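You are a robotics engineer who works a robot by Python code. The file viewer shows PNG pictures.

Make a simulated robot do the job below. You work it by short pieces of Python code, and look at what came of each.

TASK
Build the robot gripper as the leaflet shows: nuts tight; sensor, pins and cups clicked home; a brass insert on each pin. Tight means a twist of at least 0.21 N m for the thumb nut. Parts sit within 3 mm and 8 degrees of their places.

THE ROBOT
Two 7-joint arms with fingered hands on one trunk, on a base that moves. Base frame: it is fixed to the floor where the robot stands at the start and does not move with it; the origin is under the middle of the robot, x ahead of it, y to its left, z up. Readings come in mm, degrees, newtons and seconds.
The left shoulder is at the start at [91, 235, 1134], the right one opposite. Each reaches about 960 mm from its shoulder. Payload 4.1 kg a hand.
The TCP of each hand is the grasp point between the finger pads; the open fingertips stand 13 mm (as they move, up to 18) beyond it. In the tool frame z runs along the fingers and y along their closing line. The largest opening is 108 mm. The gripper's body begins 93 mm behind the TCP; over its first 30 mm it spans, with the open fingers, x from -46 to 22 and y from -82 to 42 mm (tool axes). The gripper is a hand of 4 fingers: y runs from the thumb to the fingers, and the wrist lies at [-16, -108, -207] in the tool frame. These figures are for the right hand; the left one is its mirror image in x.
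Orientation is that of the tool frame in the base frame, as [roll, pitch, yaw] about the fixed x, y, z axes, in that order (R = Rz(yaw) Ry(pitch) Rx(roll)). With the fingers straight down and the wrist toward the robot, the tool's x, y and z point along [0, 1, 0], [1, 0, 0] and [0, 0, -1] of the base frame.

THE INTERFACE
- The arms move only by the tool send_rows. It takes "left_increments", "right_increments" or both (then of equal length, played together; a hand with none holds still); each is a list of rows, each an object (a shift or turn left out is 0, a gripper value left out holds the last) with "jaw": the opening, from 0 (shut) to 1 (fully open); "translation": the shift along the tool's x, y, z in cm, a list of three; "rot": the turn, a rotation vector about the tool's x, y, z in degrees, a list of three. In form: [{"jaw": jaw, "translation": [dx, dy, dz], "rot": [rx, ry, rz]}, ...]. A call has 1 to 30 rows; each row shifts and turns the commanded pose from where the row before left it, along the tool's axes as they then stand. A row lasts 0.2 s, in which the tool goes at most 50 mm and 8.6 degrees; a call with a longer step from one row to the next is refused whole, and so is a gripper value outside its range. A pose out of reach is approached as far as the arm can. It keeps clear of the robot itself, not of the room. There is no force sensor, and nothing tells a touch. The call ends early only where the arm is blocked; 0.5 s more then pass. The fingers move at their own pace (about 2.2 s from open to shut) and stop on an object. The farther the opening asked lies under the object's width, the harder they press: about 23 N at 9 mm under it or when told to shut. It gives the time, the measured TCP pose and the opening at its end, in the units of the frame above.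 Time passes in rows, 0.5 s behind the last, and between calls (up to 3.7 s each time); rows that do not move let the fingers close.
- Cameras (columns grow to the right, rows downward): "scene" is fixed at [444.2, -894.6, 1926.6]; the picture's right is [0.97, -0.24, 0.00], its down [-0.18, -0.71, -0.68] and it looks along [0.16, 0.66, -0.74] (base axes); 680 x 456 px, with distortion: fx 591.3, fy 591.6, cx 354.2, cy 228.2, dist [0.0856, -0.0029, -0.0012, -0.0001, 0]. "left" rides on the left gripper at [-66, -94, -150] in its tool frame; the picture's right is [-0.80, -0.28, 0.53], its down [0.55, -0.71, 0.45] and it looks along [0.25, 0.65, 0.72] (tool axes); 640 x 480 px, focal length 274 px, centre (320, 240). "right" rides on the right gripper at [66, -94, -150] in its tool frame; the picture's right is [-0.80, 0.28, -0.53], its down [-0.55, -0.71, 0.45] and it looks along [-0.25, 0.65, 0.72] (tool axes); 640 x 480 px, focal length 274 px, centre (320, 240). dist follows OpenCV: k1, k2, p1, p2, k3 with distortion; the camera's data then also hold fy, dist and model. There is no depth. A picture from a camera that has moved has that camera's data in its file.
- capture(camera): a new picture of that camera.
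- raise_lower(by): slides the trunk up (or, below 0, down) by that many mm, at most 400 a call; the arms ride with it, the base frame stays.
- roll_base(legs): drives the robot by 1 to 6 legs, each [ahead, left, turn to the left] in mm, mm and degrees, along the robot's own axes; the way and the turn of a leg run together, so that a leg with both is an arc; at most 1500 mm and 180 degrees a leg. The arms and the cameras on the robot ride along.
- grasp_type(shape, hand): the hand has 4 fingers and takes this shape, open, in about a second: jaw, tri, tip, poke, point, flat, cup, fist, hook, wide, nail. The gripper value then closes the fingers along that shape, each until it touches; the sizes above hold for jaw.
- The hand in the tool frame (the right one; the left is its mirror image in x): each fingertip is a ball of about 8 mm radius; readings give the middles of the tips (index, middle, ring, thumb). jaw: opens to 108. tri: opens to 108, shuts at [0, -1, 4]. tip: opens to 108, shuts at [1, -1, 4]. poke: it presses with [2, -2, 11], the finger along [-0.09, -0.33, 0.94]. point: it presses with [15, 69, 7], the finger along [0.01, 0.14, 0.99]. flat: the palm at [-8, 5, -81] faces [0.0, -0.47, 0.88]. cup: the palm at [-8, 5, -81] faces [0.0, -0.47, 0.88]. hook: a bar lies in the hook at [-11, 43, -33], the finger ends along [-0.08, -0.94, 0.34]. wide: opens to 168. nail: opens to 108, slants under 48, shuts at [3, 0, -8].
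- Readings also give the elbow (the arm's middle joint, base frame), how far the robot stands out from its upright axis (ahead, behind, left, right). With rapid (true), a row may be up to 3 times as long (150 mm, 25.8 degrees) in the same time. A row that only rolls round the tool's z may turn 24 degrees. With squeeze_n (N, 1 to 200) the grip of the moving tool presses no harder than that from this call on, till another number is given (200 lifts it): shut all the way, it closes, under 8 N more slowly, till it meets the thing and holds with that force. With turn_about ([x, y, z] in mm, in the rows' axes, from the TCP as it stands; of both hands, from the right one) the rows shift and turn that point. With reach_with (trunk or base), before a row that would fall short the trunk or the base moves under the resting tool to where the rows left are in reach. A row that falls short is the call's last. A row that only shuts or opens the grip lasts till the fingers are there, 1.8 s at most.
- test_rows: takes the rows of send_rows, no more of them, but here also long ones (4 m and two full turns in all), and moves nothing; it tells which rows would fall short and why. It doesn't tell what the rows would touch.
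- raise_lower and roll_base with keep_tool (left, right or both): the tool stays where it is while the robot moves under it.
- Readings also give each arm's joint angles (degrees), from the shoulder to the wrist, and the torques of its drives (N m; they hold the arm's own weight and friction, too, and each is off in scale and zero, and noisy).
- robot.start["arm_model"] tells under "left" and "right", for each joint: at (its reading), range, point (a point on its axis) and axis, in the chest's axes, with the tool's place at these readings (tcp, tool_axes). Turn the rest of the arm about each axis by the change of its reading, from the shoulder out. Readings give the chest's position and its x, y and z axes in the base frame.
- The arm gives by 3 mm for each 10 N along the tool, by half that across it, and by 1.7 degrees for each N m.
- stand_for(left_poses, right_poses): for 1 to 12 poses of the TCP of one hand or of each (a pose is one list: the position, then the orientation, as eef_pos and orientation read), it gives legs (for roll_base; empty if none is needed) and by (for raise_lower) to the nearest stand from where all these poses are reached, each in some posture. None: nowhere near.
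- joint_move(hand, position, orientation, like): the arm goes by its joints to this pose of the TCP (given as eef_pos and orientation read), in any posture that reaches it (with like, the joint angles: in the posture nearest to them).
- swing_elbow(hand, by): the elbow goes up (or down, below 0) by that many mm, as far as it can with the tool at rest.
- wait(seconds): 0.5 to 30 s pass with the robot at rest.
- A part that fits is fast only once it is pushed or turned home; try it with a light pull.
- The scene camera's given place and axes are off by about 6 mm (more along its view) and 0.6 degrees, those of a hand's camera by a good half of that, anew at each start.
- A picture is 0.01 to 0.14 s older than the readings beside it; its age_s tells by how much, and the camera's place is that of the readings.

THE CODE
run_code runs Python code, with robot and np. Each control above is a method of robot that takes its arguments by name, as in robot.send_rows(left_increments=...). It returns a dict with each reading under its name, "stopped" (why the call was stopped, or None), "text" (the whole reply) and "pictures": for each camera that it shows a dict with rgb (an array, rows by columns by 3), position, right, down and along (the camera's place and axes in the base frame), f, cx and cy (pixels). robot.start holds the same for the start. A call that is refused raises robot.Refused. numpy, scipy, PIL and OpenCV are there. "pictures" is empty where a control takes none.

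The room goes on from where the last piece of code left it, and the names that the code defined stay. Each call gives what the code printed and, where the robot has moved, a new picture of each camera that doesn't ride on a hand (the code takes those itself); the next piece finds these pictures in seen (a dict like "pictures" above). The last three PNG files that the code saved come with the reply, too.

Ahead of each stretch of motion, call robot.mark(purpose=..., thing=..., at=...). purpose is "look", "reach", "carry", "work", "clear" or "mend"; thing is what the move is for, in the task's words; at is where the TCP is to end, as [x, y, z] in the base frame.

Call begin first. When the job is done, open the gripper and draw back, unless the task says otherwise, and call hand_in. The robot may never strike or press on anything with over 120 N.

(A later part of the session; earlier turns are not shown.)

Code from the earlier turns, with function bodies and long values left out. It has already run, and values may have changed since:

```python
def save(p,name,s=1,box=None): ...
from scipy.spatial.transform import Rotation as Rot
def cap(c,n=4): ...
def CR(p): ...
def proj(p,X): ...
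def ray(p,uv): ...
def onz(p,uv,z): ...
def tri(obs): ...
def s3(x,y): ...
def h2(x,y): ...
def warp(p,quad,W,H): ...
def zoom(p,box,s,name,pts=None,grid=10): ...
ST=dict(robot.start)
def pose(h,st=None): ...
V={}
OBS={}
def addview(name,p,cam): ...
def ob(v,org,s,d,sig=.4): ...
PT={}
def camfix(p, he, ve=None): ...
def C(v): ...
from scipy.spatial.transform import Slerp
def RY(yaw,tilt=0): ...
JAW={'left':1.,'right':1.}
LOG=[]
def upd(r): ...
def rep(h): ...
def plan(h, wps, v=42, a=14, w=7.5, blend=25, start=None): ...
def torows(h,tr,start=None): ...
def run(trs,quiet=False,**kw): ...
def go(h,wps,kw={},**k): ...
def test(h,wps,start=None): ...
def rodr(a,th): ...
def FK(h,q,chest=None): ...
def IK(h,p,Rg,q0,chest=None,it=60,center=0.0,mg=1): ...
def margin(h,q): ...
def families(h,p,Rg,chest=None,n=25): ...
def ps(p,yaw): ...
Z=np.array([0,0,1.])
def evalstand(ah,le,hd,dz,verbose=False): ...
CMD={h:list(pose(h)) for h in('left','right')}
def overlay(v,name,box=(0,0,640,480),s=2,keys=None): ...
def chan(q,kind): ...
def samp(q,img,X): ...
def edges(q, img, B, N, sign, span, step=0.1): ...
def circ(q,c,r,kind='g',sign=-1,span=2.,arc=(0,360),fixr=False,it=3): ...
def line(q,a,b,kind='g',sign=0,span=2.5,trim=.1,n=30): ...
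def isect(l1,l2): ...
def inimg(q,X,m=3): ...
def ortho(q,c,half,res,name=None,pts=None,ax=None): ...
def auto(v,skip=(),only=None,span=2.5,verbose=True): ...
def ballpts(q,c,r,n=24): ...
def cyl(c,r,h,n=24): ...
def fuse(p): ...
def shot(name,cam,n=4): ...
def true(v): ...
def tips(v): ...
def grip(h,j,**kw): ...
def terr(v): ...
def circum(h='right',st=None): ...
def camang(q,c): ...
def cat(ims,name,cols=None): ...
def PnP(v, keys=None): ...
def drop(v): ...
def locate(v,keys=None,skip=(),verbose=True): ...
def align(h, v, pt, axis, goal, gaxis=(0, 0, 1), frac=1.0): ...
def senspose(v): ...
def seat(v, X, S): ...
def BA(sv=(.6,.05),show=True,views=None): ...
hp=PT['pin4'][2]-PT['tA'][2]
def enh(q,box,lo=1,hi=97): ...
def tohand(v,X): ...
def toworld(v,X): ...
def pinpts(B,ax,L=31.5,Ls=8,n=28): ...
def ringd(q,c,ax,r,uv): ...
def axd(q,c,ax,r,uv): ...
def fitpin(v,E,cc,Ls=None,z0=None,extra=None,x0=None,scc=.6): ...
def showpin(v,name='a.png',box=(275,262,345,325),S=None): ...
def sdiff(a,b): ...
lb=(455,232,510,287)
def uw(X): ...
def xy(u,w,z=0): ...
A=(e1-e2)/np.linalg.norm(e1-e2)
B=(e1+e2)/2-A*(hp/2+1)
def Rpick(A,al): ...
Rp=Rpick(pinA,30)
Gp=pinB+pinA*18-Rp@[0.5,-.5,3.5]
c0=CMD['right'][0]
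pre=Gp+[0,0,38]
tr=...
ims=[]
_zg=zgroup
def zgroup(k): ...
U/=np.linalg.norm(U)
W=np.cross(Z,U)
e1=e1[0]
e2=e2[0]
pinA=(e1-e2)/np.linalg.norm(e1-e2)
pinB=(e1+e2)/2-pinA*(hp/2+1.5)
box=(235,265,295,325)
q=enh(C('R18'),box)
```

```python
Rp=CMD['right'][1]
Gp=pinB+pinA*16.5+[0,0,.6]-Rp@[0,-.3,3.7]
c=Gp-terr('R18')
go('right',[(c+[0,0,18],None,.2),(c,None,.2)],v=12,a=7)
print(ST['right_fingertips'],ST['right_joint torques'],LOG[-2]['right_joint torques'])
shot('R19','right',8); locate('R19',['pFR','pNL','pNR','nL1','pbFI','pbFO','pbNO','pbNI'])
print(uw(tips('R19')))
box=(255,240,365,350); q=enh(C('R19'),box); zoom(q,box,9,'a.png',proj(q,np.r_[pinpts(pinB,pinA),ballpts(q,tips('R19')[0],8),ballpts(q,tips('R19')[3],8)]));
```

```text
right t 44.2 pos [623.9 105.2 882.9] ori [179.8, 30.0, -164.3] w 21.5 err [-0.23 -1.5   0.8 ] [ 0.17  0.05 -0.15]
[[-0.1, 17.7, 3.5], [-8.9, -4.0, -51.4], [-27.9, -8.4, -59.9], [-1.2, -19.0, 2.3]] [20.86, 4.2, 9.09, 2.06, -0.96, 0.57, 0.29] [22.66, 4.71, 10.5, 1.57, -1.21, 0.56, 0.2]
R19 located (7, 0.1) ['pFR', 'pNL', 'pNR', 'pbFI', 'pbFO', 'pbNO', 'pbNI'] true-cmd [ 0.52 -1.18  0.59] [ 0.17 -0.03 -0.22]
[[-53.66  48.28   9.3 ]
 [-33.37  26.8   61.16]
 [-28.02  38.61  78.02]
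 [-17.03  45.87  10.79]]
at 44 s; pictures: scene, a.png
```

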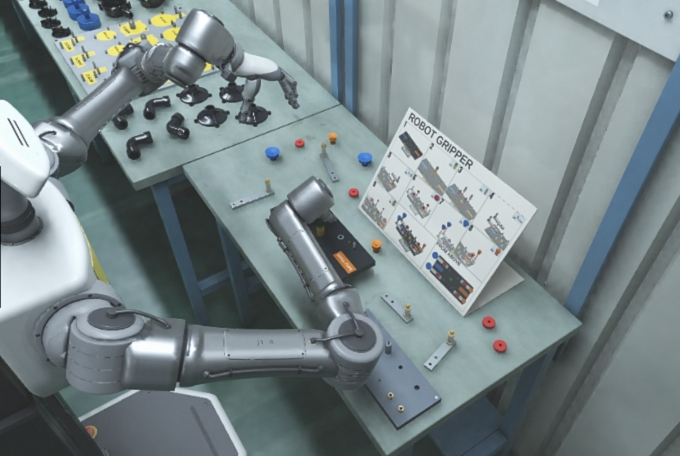

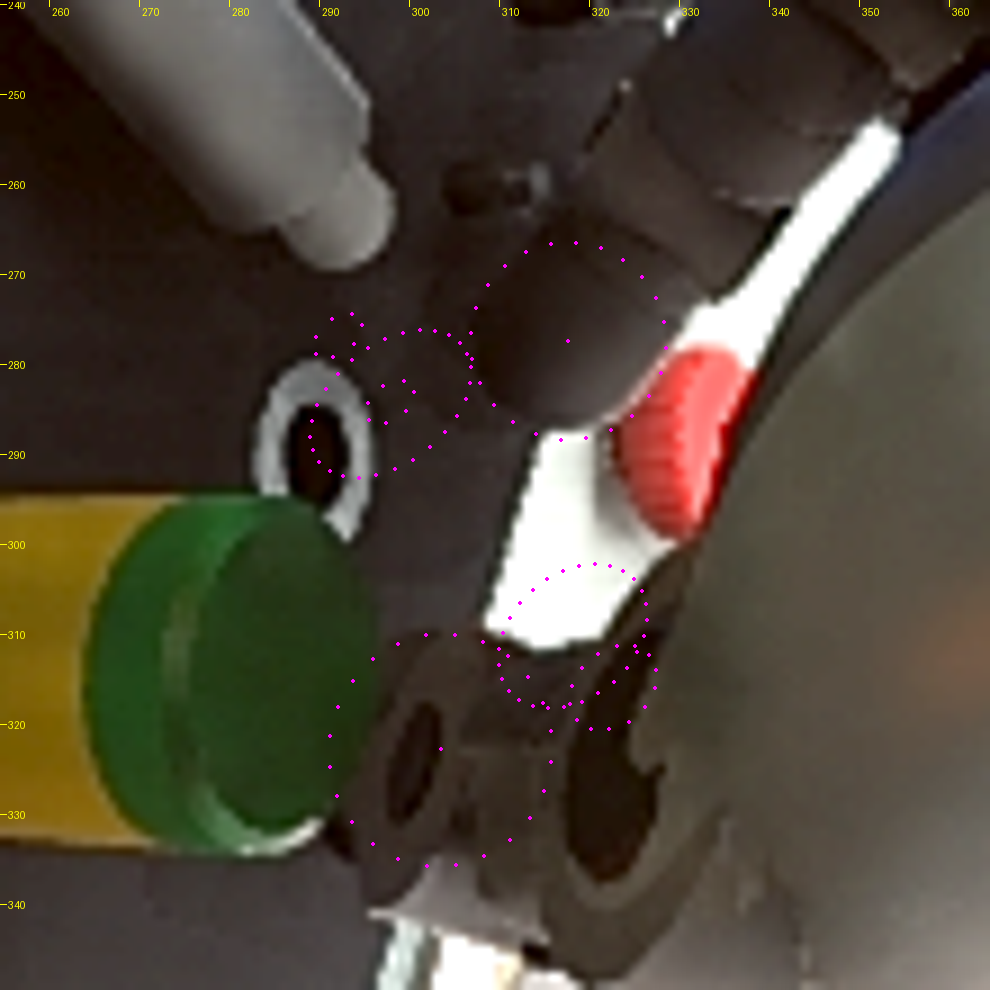

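```python
shot('S19','scene',8); shot('L19','left',8); shot('R19b','right',8)
overlay('R19','a.png'); zoom(C('L19'),(400,200,640,400),5,'b.png'); zoom(enh(C('R19'),(180,150,340,300)),(180,150,340,300),7,'c.png');
print(np.abs(V['R19']['rgb'].astype(float)-V['R19b']['rgb']).max())
```

```text
3.0
at 44 s; pictures: a.png, b.png, c.png
```

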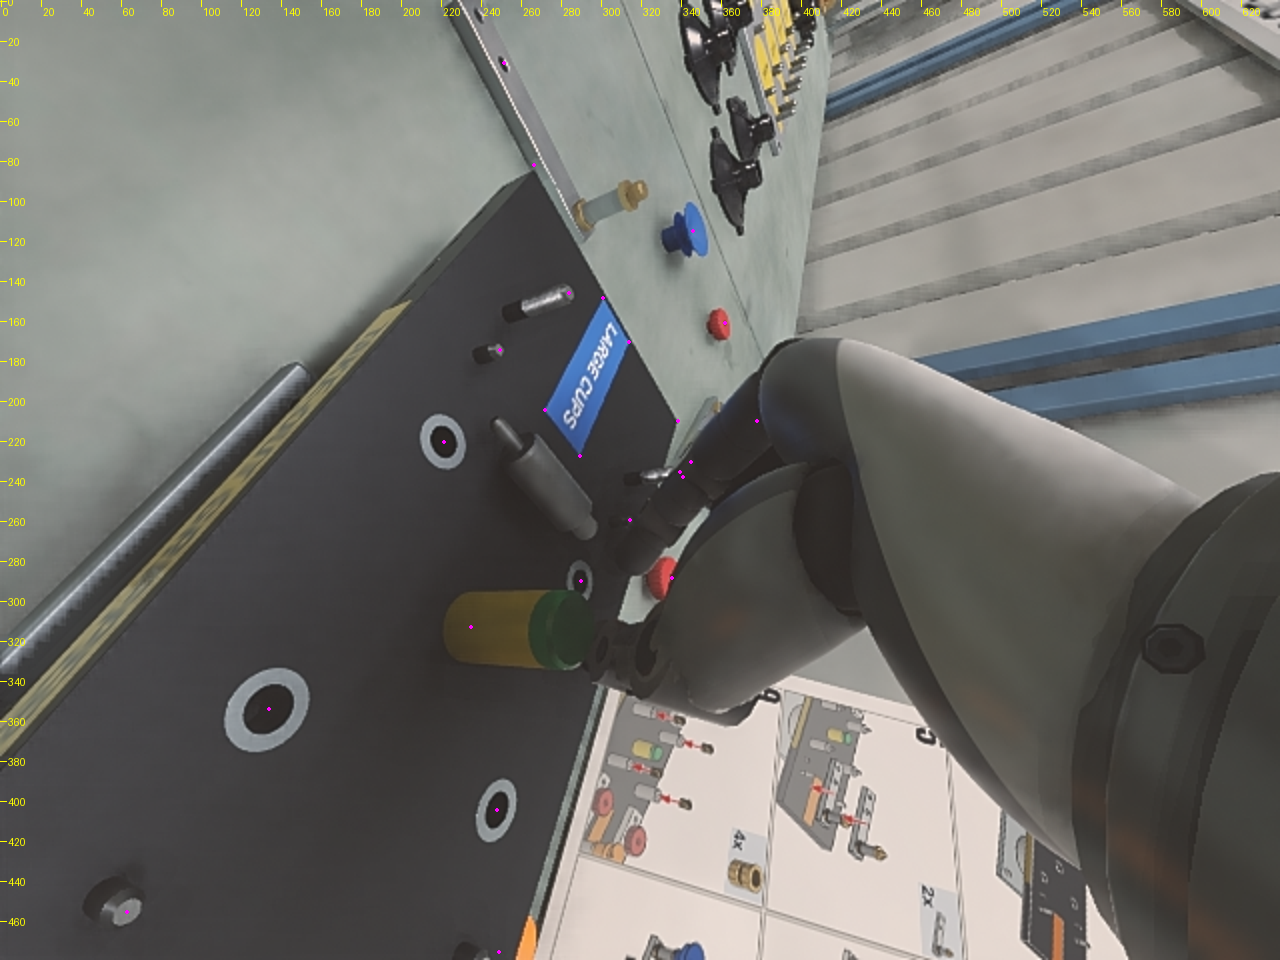

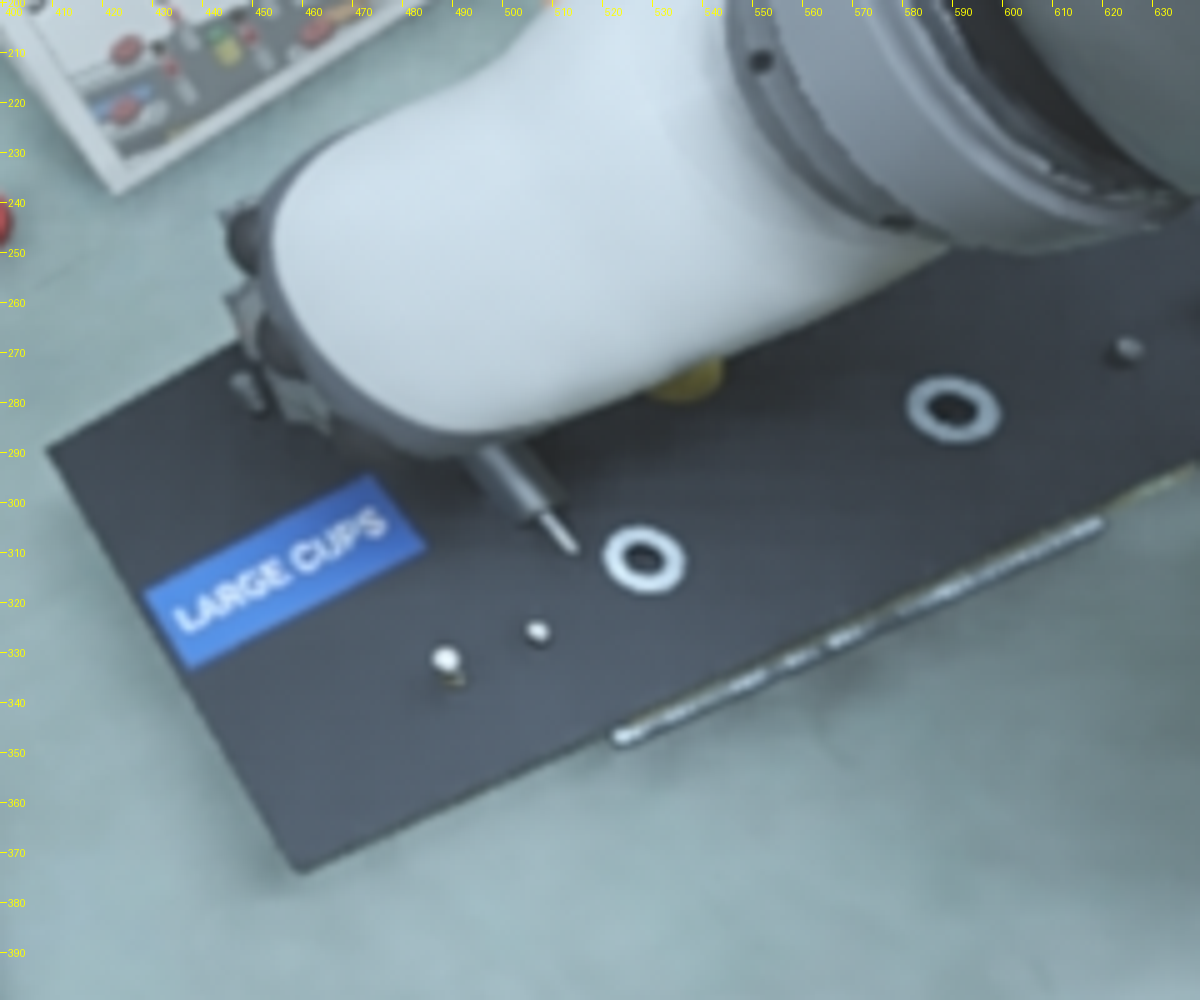

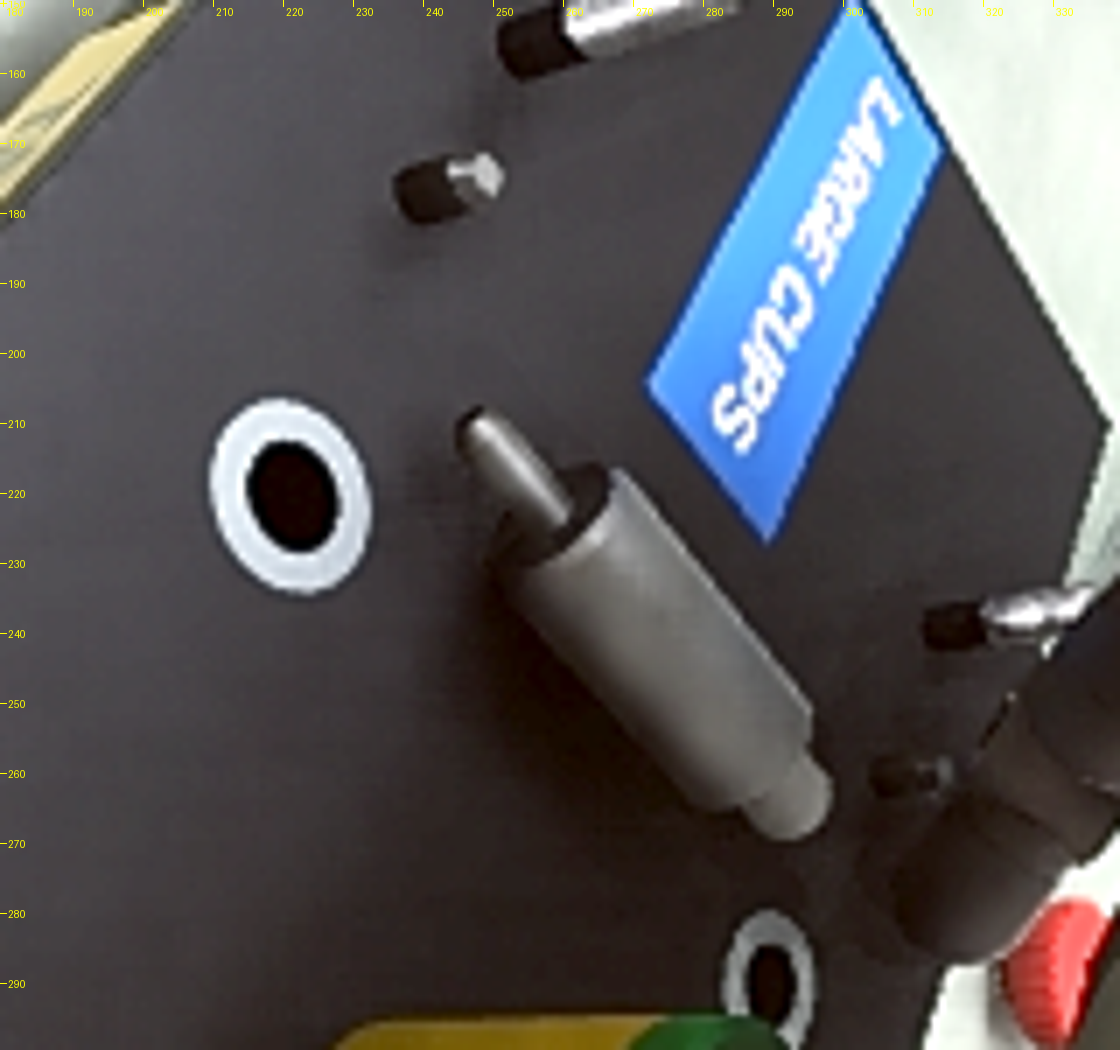

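```python
locate('L19',['pNL','pNR','nL1','pbFI','pbFO','pbNO','pbNI','pcFL'])
zc=PT['pC'][2]+6.9
e1=tri([(C('R19'),(247.3,210.3)),(C('L19'),(514.3,309.6))]); print(uw(e1[0]),e1[1])
e1=onz(C('R19'),(247.3,210.3),zc); e2=onz(C('R19'),(292.3,264),zc); print(uw(e1),uw(e2),np.linalg.norm(e1-e2))
pinA=(e1-e2)/np.linalg.norm(e1-e2); pinB=e2+pinA*8
box=(235,195,310,280); q=enh(C('R19'),box); lb2=(480,275,530,325)
cat([zoom(q,box,8,None,proj(q,pinpts(pinB,pinA))),zoom(enh(C('L19'),lb2),lb2,13,None,proj(C('L19'),pinpts(pinB,pinA)))],'b.png'); print(uw(pinB),uw(pinB+hp*pinA))
def onx(v,uv,x):
    q=C(v); t,Rt=true(v); o=(q['position']-t)@Rt; d=ray(q,uv)@Rt; return o+d*(x-o[0])/d[0]
box=(280,160,440,380); zoom(enh(C('R18'),box,1,80),box,5,'a.png')
for nm,uv,x in(('tIP',(299,331),7),('tMCP',(322,334),11),('tMCP',(322,334),16)): print(nm,onx('R18',uv,x))
for nm,uv,x in(('iDIP',(307,255),17),('iPIP',(331,228),19),('iMCP',(400,195),22)): print(nm,onx('R6',uv,x))
```

```text
L19 located (8, 0.11) ['pNL', 'pNR', 'nL1', 'pbFI', 'pbFO', 'pbNO', 'pbNI', 'pcFL'] true-cmd [-0.29  3.13 -1.08] [-0.15 -0.05  0.01]
[-46.39 -28.35   6.94] [array([0.5, 0.7]), array([0.1, 0.4])]
[-46.49 -28.8    6.9 ] [-45.69  20.27   6.9 ] 49.08033947454373
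[-45.82  12.28   6.9 ] [-46.34 -19.19   6.9 ]
tIP [  7.   -32.92 -15.55]
tMCP [ 11.   -44.34 -51.58]
tMCP [ 16.   -48.91 -61.43]
iDIP [17.   22.64 -5.47]
iPIP [ 19.    27.37 -36.54]
iMCP [  22.     -2.59 -102.64]
at 44 s; pictures: b.png, a.png
```

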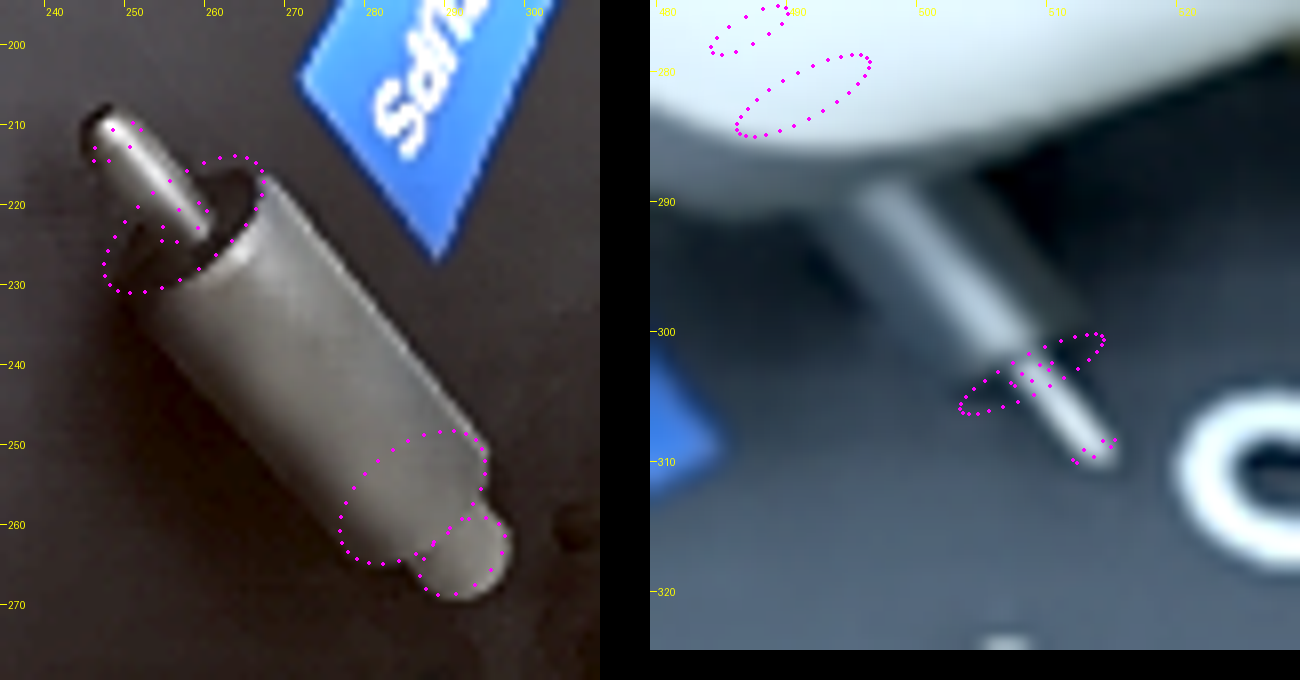

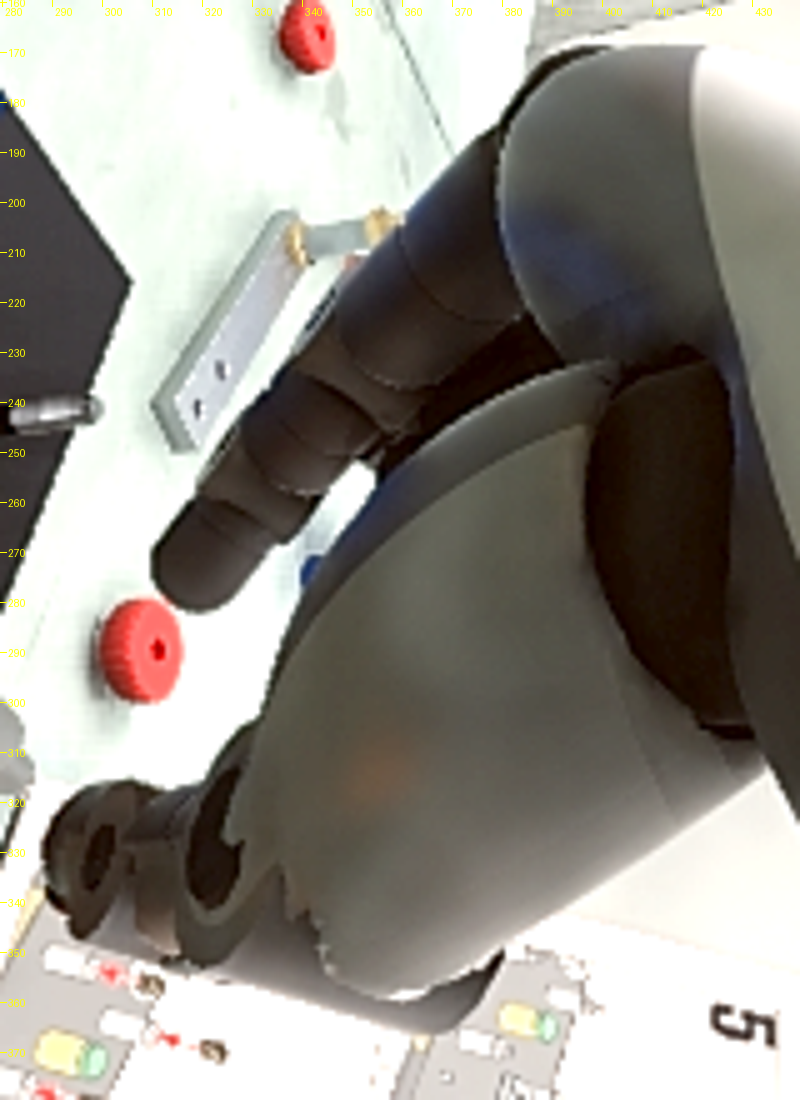

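```python
pinB=pinB+pinA*.3
Rp=Rpick(pinA,33)
Gp=pinB+pinA*21.5+[0,0,.8]-Rp@[0,-.3,3.4]
robot.mark(purpose='mend',thing='dropped pin',at=Gp.round().tolist())
c0=CMD['right'][0]; c=Gp-np.array([.55,-.6,-.3])
go('right',[(c0+[0,0,32],None,.26),(c+[0,0,34],Rp),(c+[0,0,15],)],v=20,a=8,blend=14)
print(ST['right_fingertips'],ST['right_joint torques'])
KP=['pFL','pFR','pNL','pNR','nL1','pbFI','pbFO','pbNO','pbNI']
shot('R20','right',8); locate('R20',KP)
print(uw(tips('R20')),uw(true('R20')[0]),uw(Gp))
def showlying(v):
    box=(245,240,365,360); q=enh(C(v),box); zoom(q,box,9,'a.png',proj(q,np.r_[pinpts(pinB,pinA,L=30),ballpts(q,tips(v)[0],7.6),ballpts(q,tips(v)[3],7.6)]))
showlying('R20')
```

```text
right t 46.3 pos [565.6  96.8 896.8] ori [179.8, 33.0, -160.8] w 28.8 err [-1.88  0.3   0.49] [0.16 0.06 0.21]
[[-0.4, 21.0, 4.3], [-8.9, -4.0, -51.4], [-27.9, -8.4, -59.9], [-1.0, -22.6, 2.2]] [19.91, 3.78, 9.66, 2.59, -1.35, 0.58, 0.2]
R20 located (7, 0.12) ['pFR', 'pNL', 'pNR', 'pbFI', 'pbFO', 'pbNO', 'pbNI'] true-cmd [-1.26  0.37  0.11] [0.17 0.03 0.1 ]
[[-69.01  -9.74  22.63]
 [-44.21 -33.34  73.89]
 [-39.59 -22.11  91.36]
 [-25.42 -11.03  24.59]] [-48.04 -12.73  25.96] [-46.51 -11.37  10.55]
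at 46 s; pictures: scene, a.png
```

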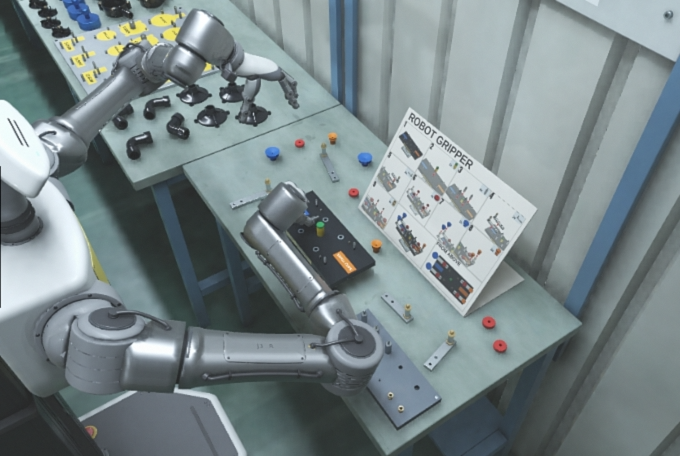

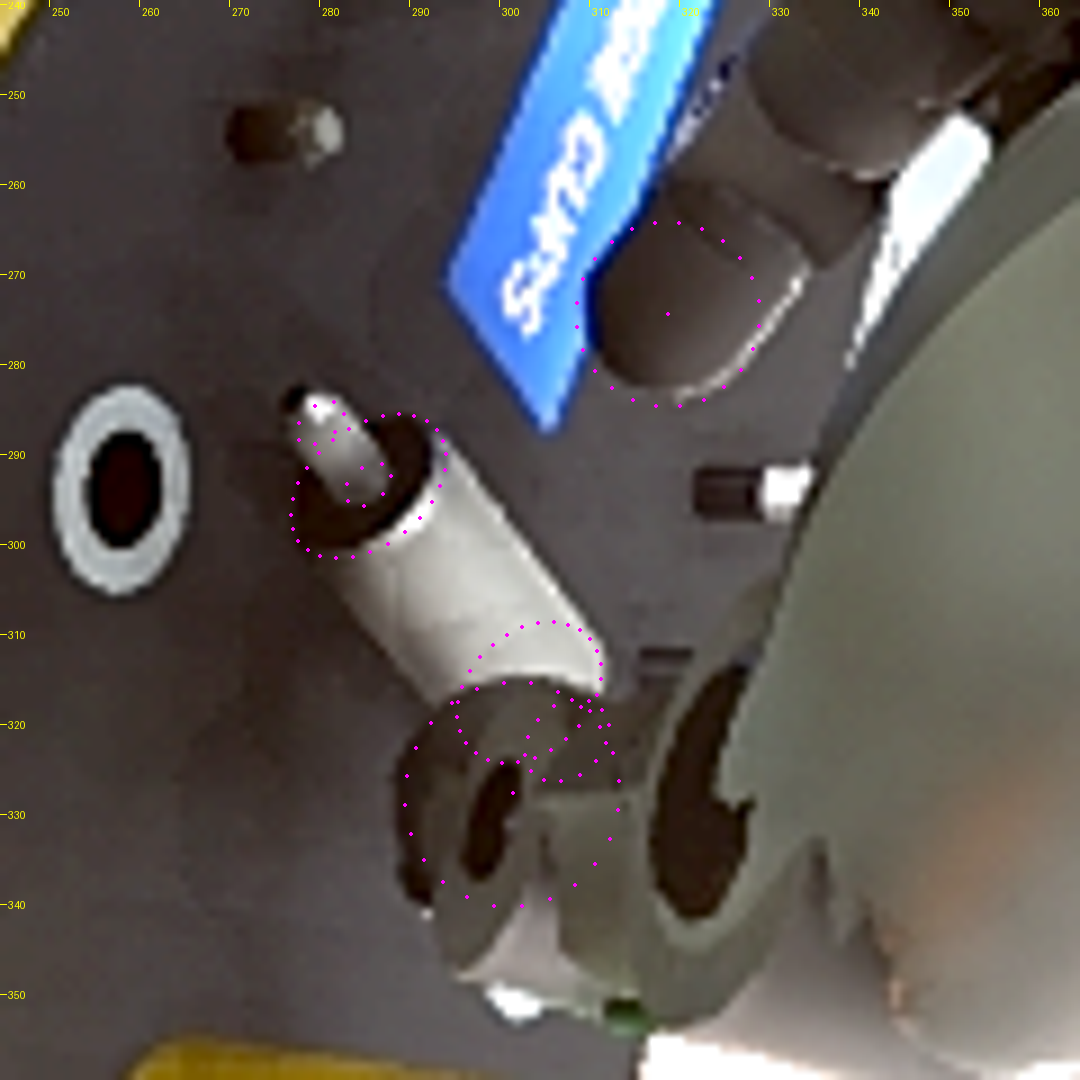

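```python
c=CMD['right'][0]+U*1.0+W*1.0+[0,0,-14.5]
go('right',[(c,)],v=4,a=3)
print(ST['right_fingertips'],ST['right_joint torques'])
shot('R21','right',8); locate('R21',KP)
print(uw(tips('R21')),uw(true('R21')[0]),uw(Gp)); showlying('R21')
```

```text
right t 47.5 pos [569.9  96.4 883.6] ori [179.9, 32.9, -160.7] w 28.8 err [1.13 0.49 1.79] [0.05 0.12 0.26]
[[-0.4, 21.0, 4.3], [-8.9, -4.0, -51.4], [-27.9, -8.4, -59.9], [-1.0, -22.6, 2.2]] [20.54, 3.92, 9.59, 2.44, -1.08, 0.64, 0.22]
R21 located (4, 0.11) ['pFR', 'pNL', 'pNR', 'pbNO'] true-cmd [0.87 0.67 0.4 ] [0.15 0.05 0.14]
[[-67.56  -6.66   8.43]
 [-42.74 -30.22  59.7 ]
 [-38.14 -18.98  77.16]
 [-23.97  -7.91  10.39]] [-46.59  -9.63  11.76] [-46.51 -11.37  10.55]
at 48 s; pictures: scene, a.png
```

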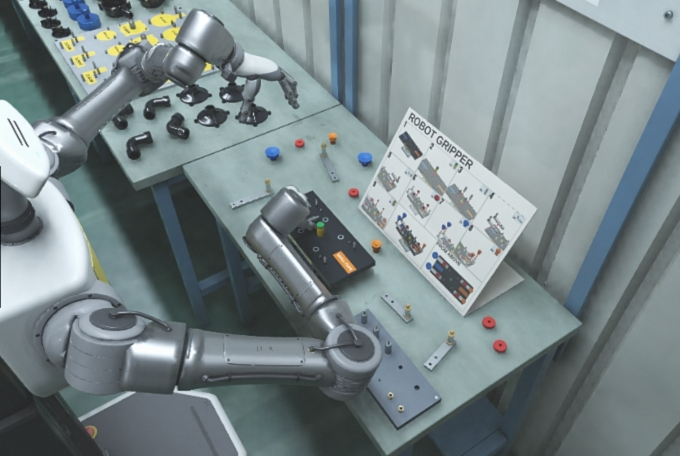

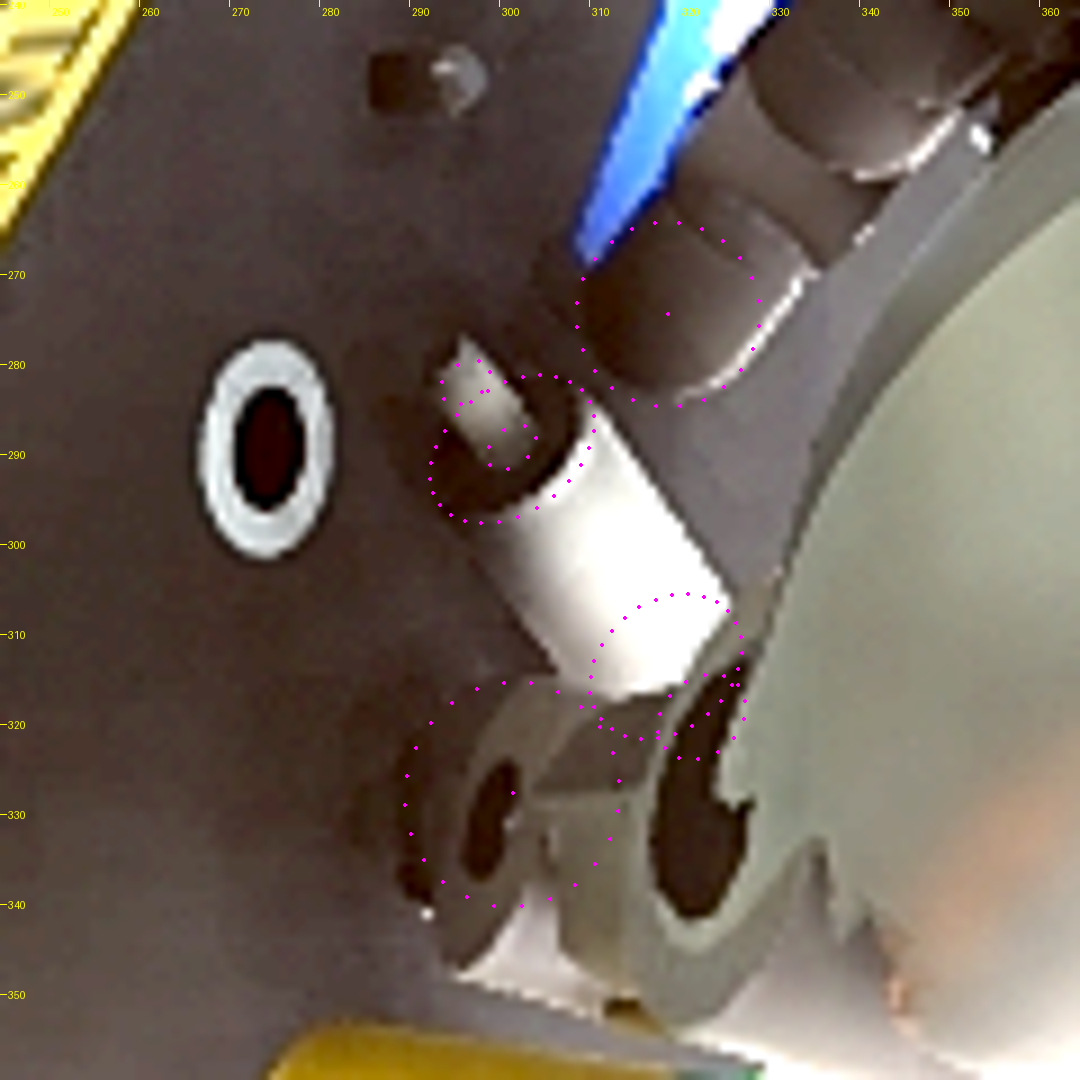

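```python
c=CMD['right'][0]+[0,0,-.9]
r=run({'right':[(c,CMD['right'][1],JAW['right'])]},squeeze_n=7,quiet=True)
grip('right',0); rep('right')
shot('R22','right',8); locate('R22',KP)
print(uw(tips('R22'))); showlying('R22')
```

```text
grip 9.3 [[1.5, 11.3, 4.0], [-8.8, -4.3, -53.8], [-26.9, -8.6, -62.1], [0.2, -14.2, 2.5]]
right t 49.5 pos [568.9  96.4 882.9] ori [179.5, 33.1, -161.1] w 9.3 err [0.13 0.49 1.99] [0.43 0.04 0.08]
R22 located (7, 0.26) ['pFR', 'pNL', 'pNR', 'nL1', 'pbFO', 'pbNO', 'pbNI'] true-cmd [-0.34  0.72  2.1 ] [ 0.54 -0.1   0.16]
[[-58.37  -9.65   8.48]
 [-42.64 -32.97  62.32]
 [-38.05 -22.46  79.15]
 [-32.85  -9.74  10.23]]
at 49 s; pictures: scene, a.png
```

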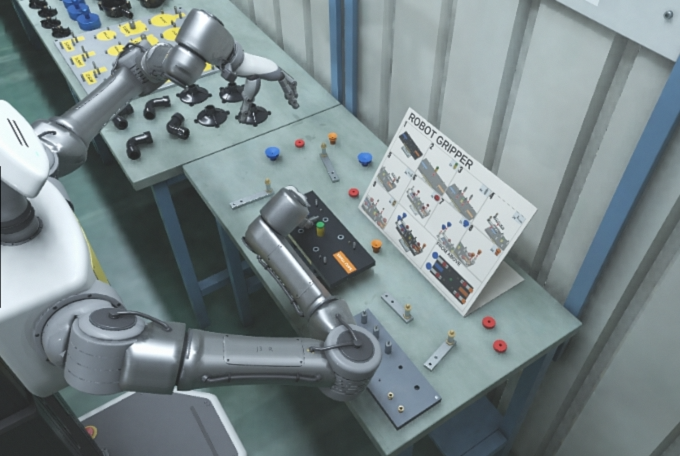

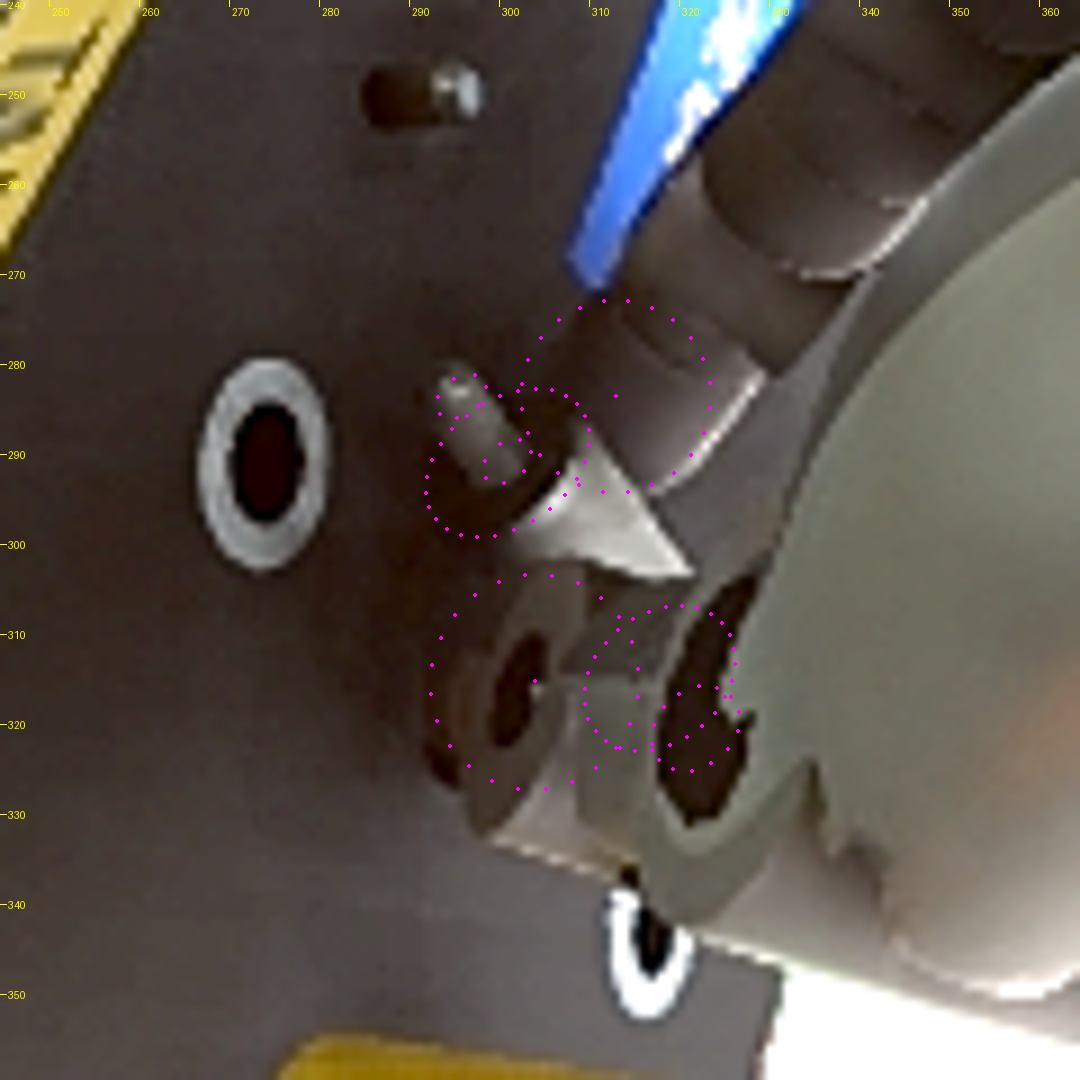

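```python
held=dict(b=tohand('R22',pinB),a=pinA@true('R22')[1]); print(held)
robot.mark(purpose='mend',thing='dropped pin',at=(PT['pFL']+[0,0,22]).round().tolist())
go('right',[(CMD['right'][0]+[0,0,18],)],v=8,a=8); print(ST['right_fingertips'])
shot('R23','right',8); locate('R23',KP)
box=(275,262,345,330); 
cat([zoom(enh(C(v),box),box,10,None,proj(C(v),pinpts(toworld(v,held['b']),true(v)[1]@held['a'],L=30))) for v in('R22','R23')],'a.png')
```

```text
{'b': array([-15.91,  -0.96,  17.19]), 'a': array([ 0.84,  0.  , -0.55])}
right t 50.6 pos [570.4  95.8 900.1] ori [179.8, 32.9, -160.8] w 6.4 err [ 1.63 -0.11  1.19] [0.13 0.15 0.21]
[[1.7, 10.5, 4.9], [-9.3, -3.1, -59.5], [-27.0, -6.2, -67.1], [0.2, -14.2, 2.5]]
R23 located (8, 0.14) ['pFL', 'pFR', 'pNL', 'pNR', 'pbFI', 'pbFO', 'pbNO', 'pbNI'] true-cmd [ 1.17 -0.19  0.04] [0.14 0.03 0.11]
at 51 s; pictures: scene, a.png
```

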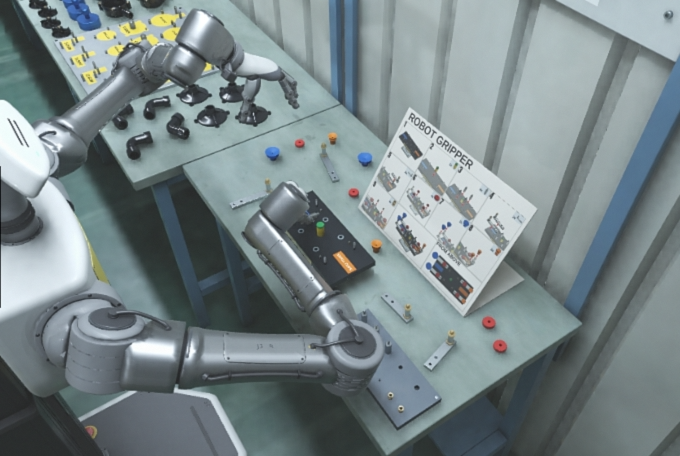

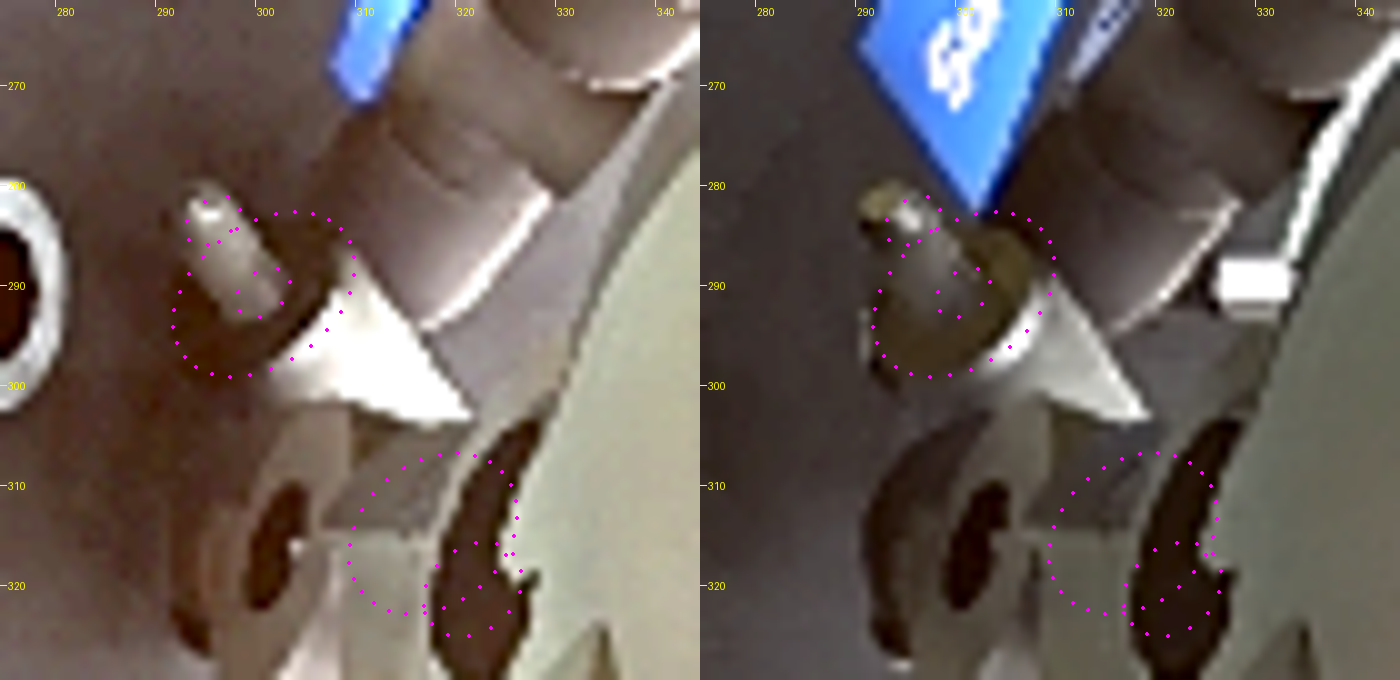

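```python
upd(robot.wait(seconds=2)); rep('right'); print(ST['right_fingertips'])
shot('R24','right',8); locate('R24',KP)
cat([zoom(enh(C(v),box),box,10,None,proj(C(v),pinpts(toworld(v,held['b']),true(v)[1]@held['a'],L=30))) for v in('R23','R24')],'a.png')
```

```text
right t 52.6 pos [570.3  95.9 900.1] ori [179.8, 32.9, -160.8] w 6.4 err [ 1.53 -0.01  1.19] [0.13 0.15 0.21]
[[1.7, 10.5, 4.9], [-9.3, -3.1, -59.5], [-27.0, -6.2, -67.1], [0.2, -14.2, 2.5]]
R24 located (9, 0.33) ['pFL', 'pFR', 'pNL', 'pNR', 'nL1', 'pbFI', 'pbFO', 'pbNO', 'pbNI'] true-cmd [ 1.06 -0.1   0.1 ] [ 0.33 -0.07  0.22]
at 53 s; pictures: scene, a.png
```

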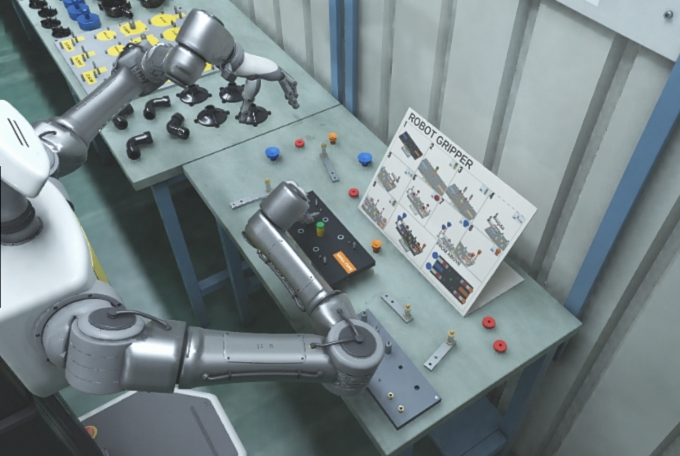

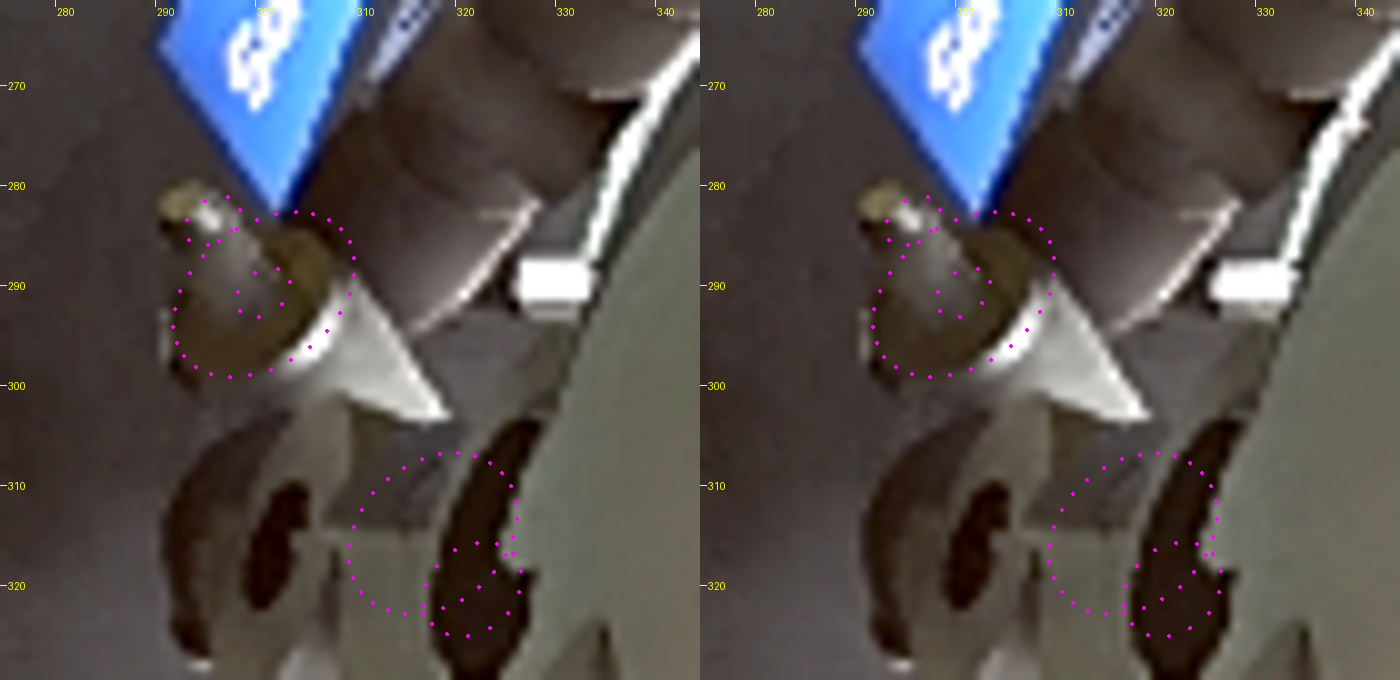

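```python
held['b']=held['b']+np.array([.55,0,.85])*1.5
held['a']=Rot.from_euler('y',2,degrees=True).apply(held['a'])
t,Rt=true('R24'); A=Rt@held['a']; w_=np.cross(A,Z); D=Rot.from_rotvec(w_/np.linalg.norm(w_)*np.arccos(A[2])).as_matrix()
Ri=Rot.from_euler('z',-30,degrees=True).as_matrix()@D@CMD['right'][1]
c=PT['pFL']+[0,0,16]-Ri@held['b']-[.5,0,0]
c0=CMD['right'][0]; R0_=CMD['right'][1]; sl=Slerp([0,1],Rot.from_matrix(np.array([R0_,Ri])))
zt=PT['pC'][2]+58
tr=plan('right',[(np.r_[c0[:2],zt-6],sl(.1).as_matrix()),(np.r_[(c0*.3+c*.7)[:2],zt],sl(.75).as_matrix()),(np.r_[c[:2],zt-4],Ri),(c,)],w=6,blend=14,a=10)
q=np.array(ST['right_joint angles'])
for p,Rm,j in tr[::2]+[tr[-1]]:
    q,e,pt=IK('right',p,Rm,q); print(uw(p).round(),uw(p+Rm@(held['b']-8*held['a'])).round(),q.round(),round(e,1),uw(pt[5]).round(),uw(pt[3]).round())
txt=robot.test_rows(right_increments=torows('right',tr))['text']; print(len(tr),txt)
if txt.startswith('every row'):
    run({'right':tr}); print(ST['right_fingertips'],ST['right_joint angles'])
    shot('R25','right',8); shot('L25','left',10); shot('S25','scene',10)
    overlay('R25','a.png'); zoom(C('L25'),(400,140,640,400),4,'b.png')
```

```text
[-46. -11.  32.] [-45.  20.  24.] [ 63.  39. -66. 124.  42. -60.   0.] 0.0 [  61. -108.  216.] [ 390. -177.  153.]
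[-46. -11.  50.] [-44.  19.  38.] [ 66.  40. -63. 122.  52. -61.   2.] 0.0 [ 64. -90. 240.] [ 390. -171.  171.]
[-45.  -4.  53.] [-42.  22.  36.] [ 67.  41. -60. 117.  65. -59.   2.] 0.0 [ 73. -53. 250.] [ 390. -168.  183.]
[-43.   3.  54.] [-39.  25.  32.] [ 68.  40. -58. 111.  78. -59.   1.] 0.0 [ 84. -15. 251.] [ 387. -165.  189.]
[-41.  10.  55.] [-38.  28.  29.] [ 69.  39. -55. 103.  90. -60.  -1.] 0.0 [ 96.  22. 245.] [ 381. -163.  190.]
[-39.  17.  57.] [-36.  29.  28.] [ 68.  38. -53.  95. 100. -62.  -2.] 0.0 [109.  57. 234.] [ 372. -160.  186.]
[-37.  24.  58.] [-36.  30.  27.] [ 68.  36. -51.  87. 108. -65.  -2.] 0.0 [123.  88. 216.] [ 361. -157.  179.]
[-35.  32.  56.] [-35.  32.  25.] [ 67.  33. -49.  78. 116. -69.  -1.] 0.0 [137. 115. 192.] [ 348. -155.  170.]
[-33.  38.  55.] [-35.  34.  23.] [ 67.  31. -47.  71. 121. -72.  -0.] 0.0 [148. 133. 169.] [ 337. -154.  162.]
[-32.  40.  44.] [-35.  34.  13.] [ 66.  30. -47.  68. 122. -73.  -1.] 0.0 [152. 138. 150.] [ 331. -154.  155.]
[-32.  40.  39.] [-35.  34.   8.] [ 66.  30. -47.  68. 122. -73.  -1.] 0.0 [152. 138. 145.] [ 330. -155.  152.]
20 every row is in reach
right fingertips at the last pose, as now bent (base frame): [[619.0, 112.0, 907.0], [674.0, 87.0, 936.0], [690.0, 81.0, 926.0], [617.0, 87.0, 908.0]]
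right t 57.0 pos [621.9  99.4 910.8] ori [-179.4, -55.0, 168.5] w 8.8 err [ 0.58 -0.9   1.38] [-0.25  0.16 -0.17]
[[1.7, 10.5, 4.9], [-8.6, -3.1, -57.8], [-26.8, -7.0, -66.1], [0.2, -14.2, 2.5]] [65.0, 30.1, -45.2, 70.0, 120.3, -73.0, 1.0]
at 57 s; pictures: scene, a.png, b.png
```

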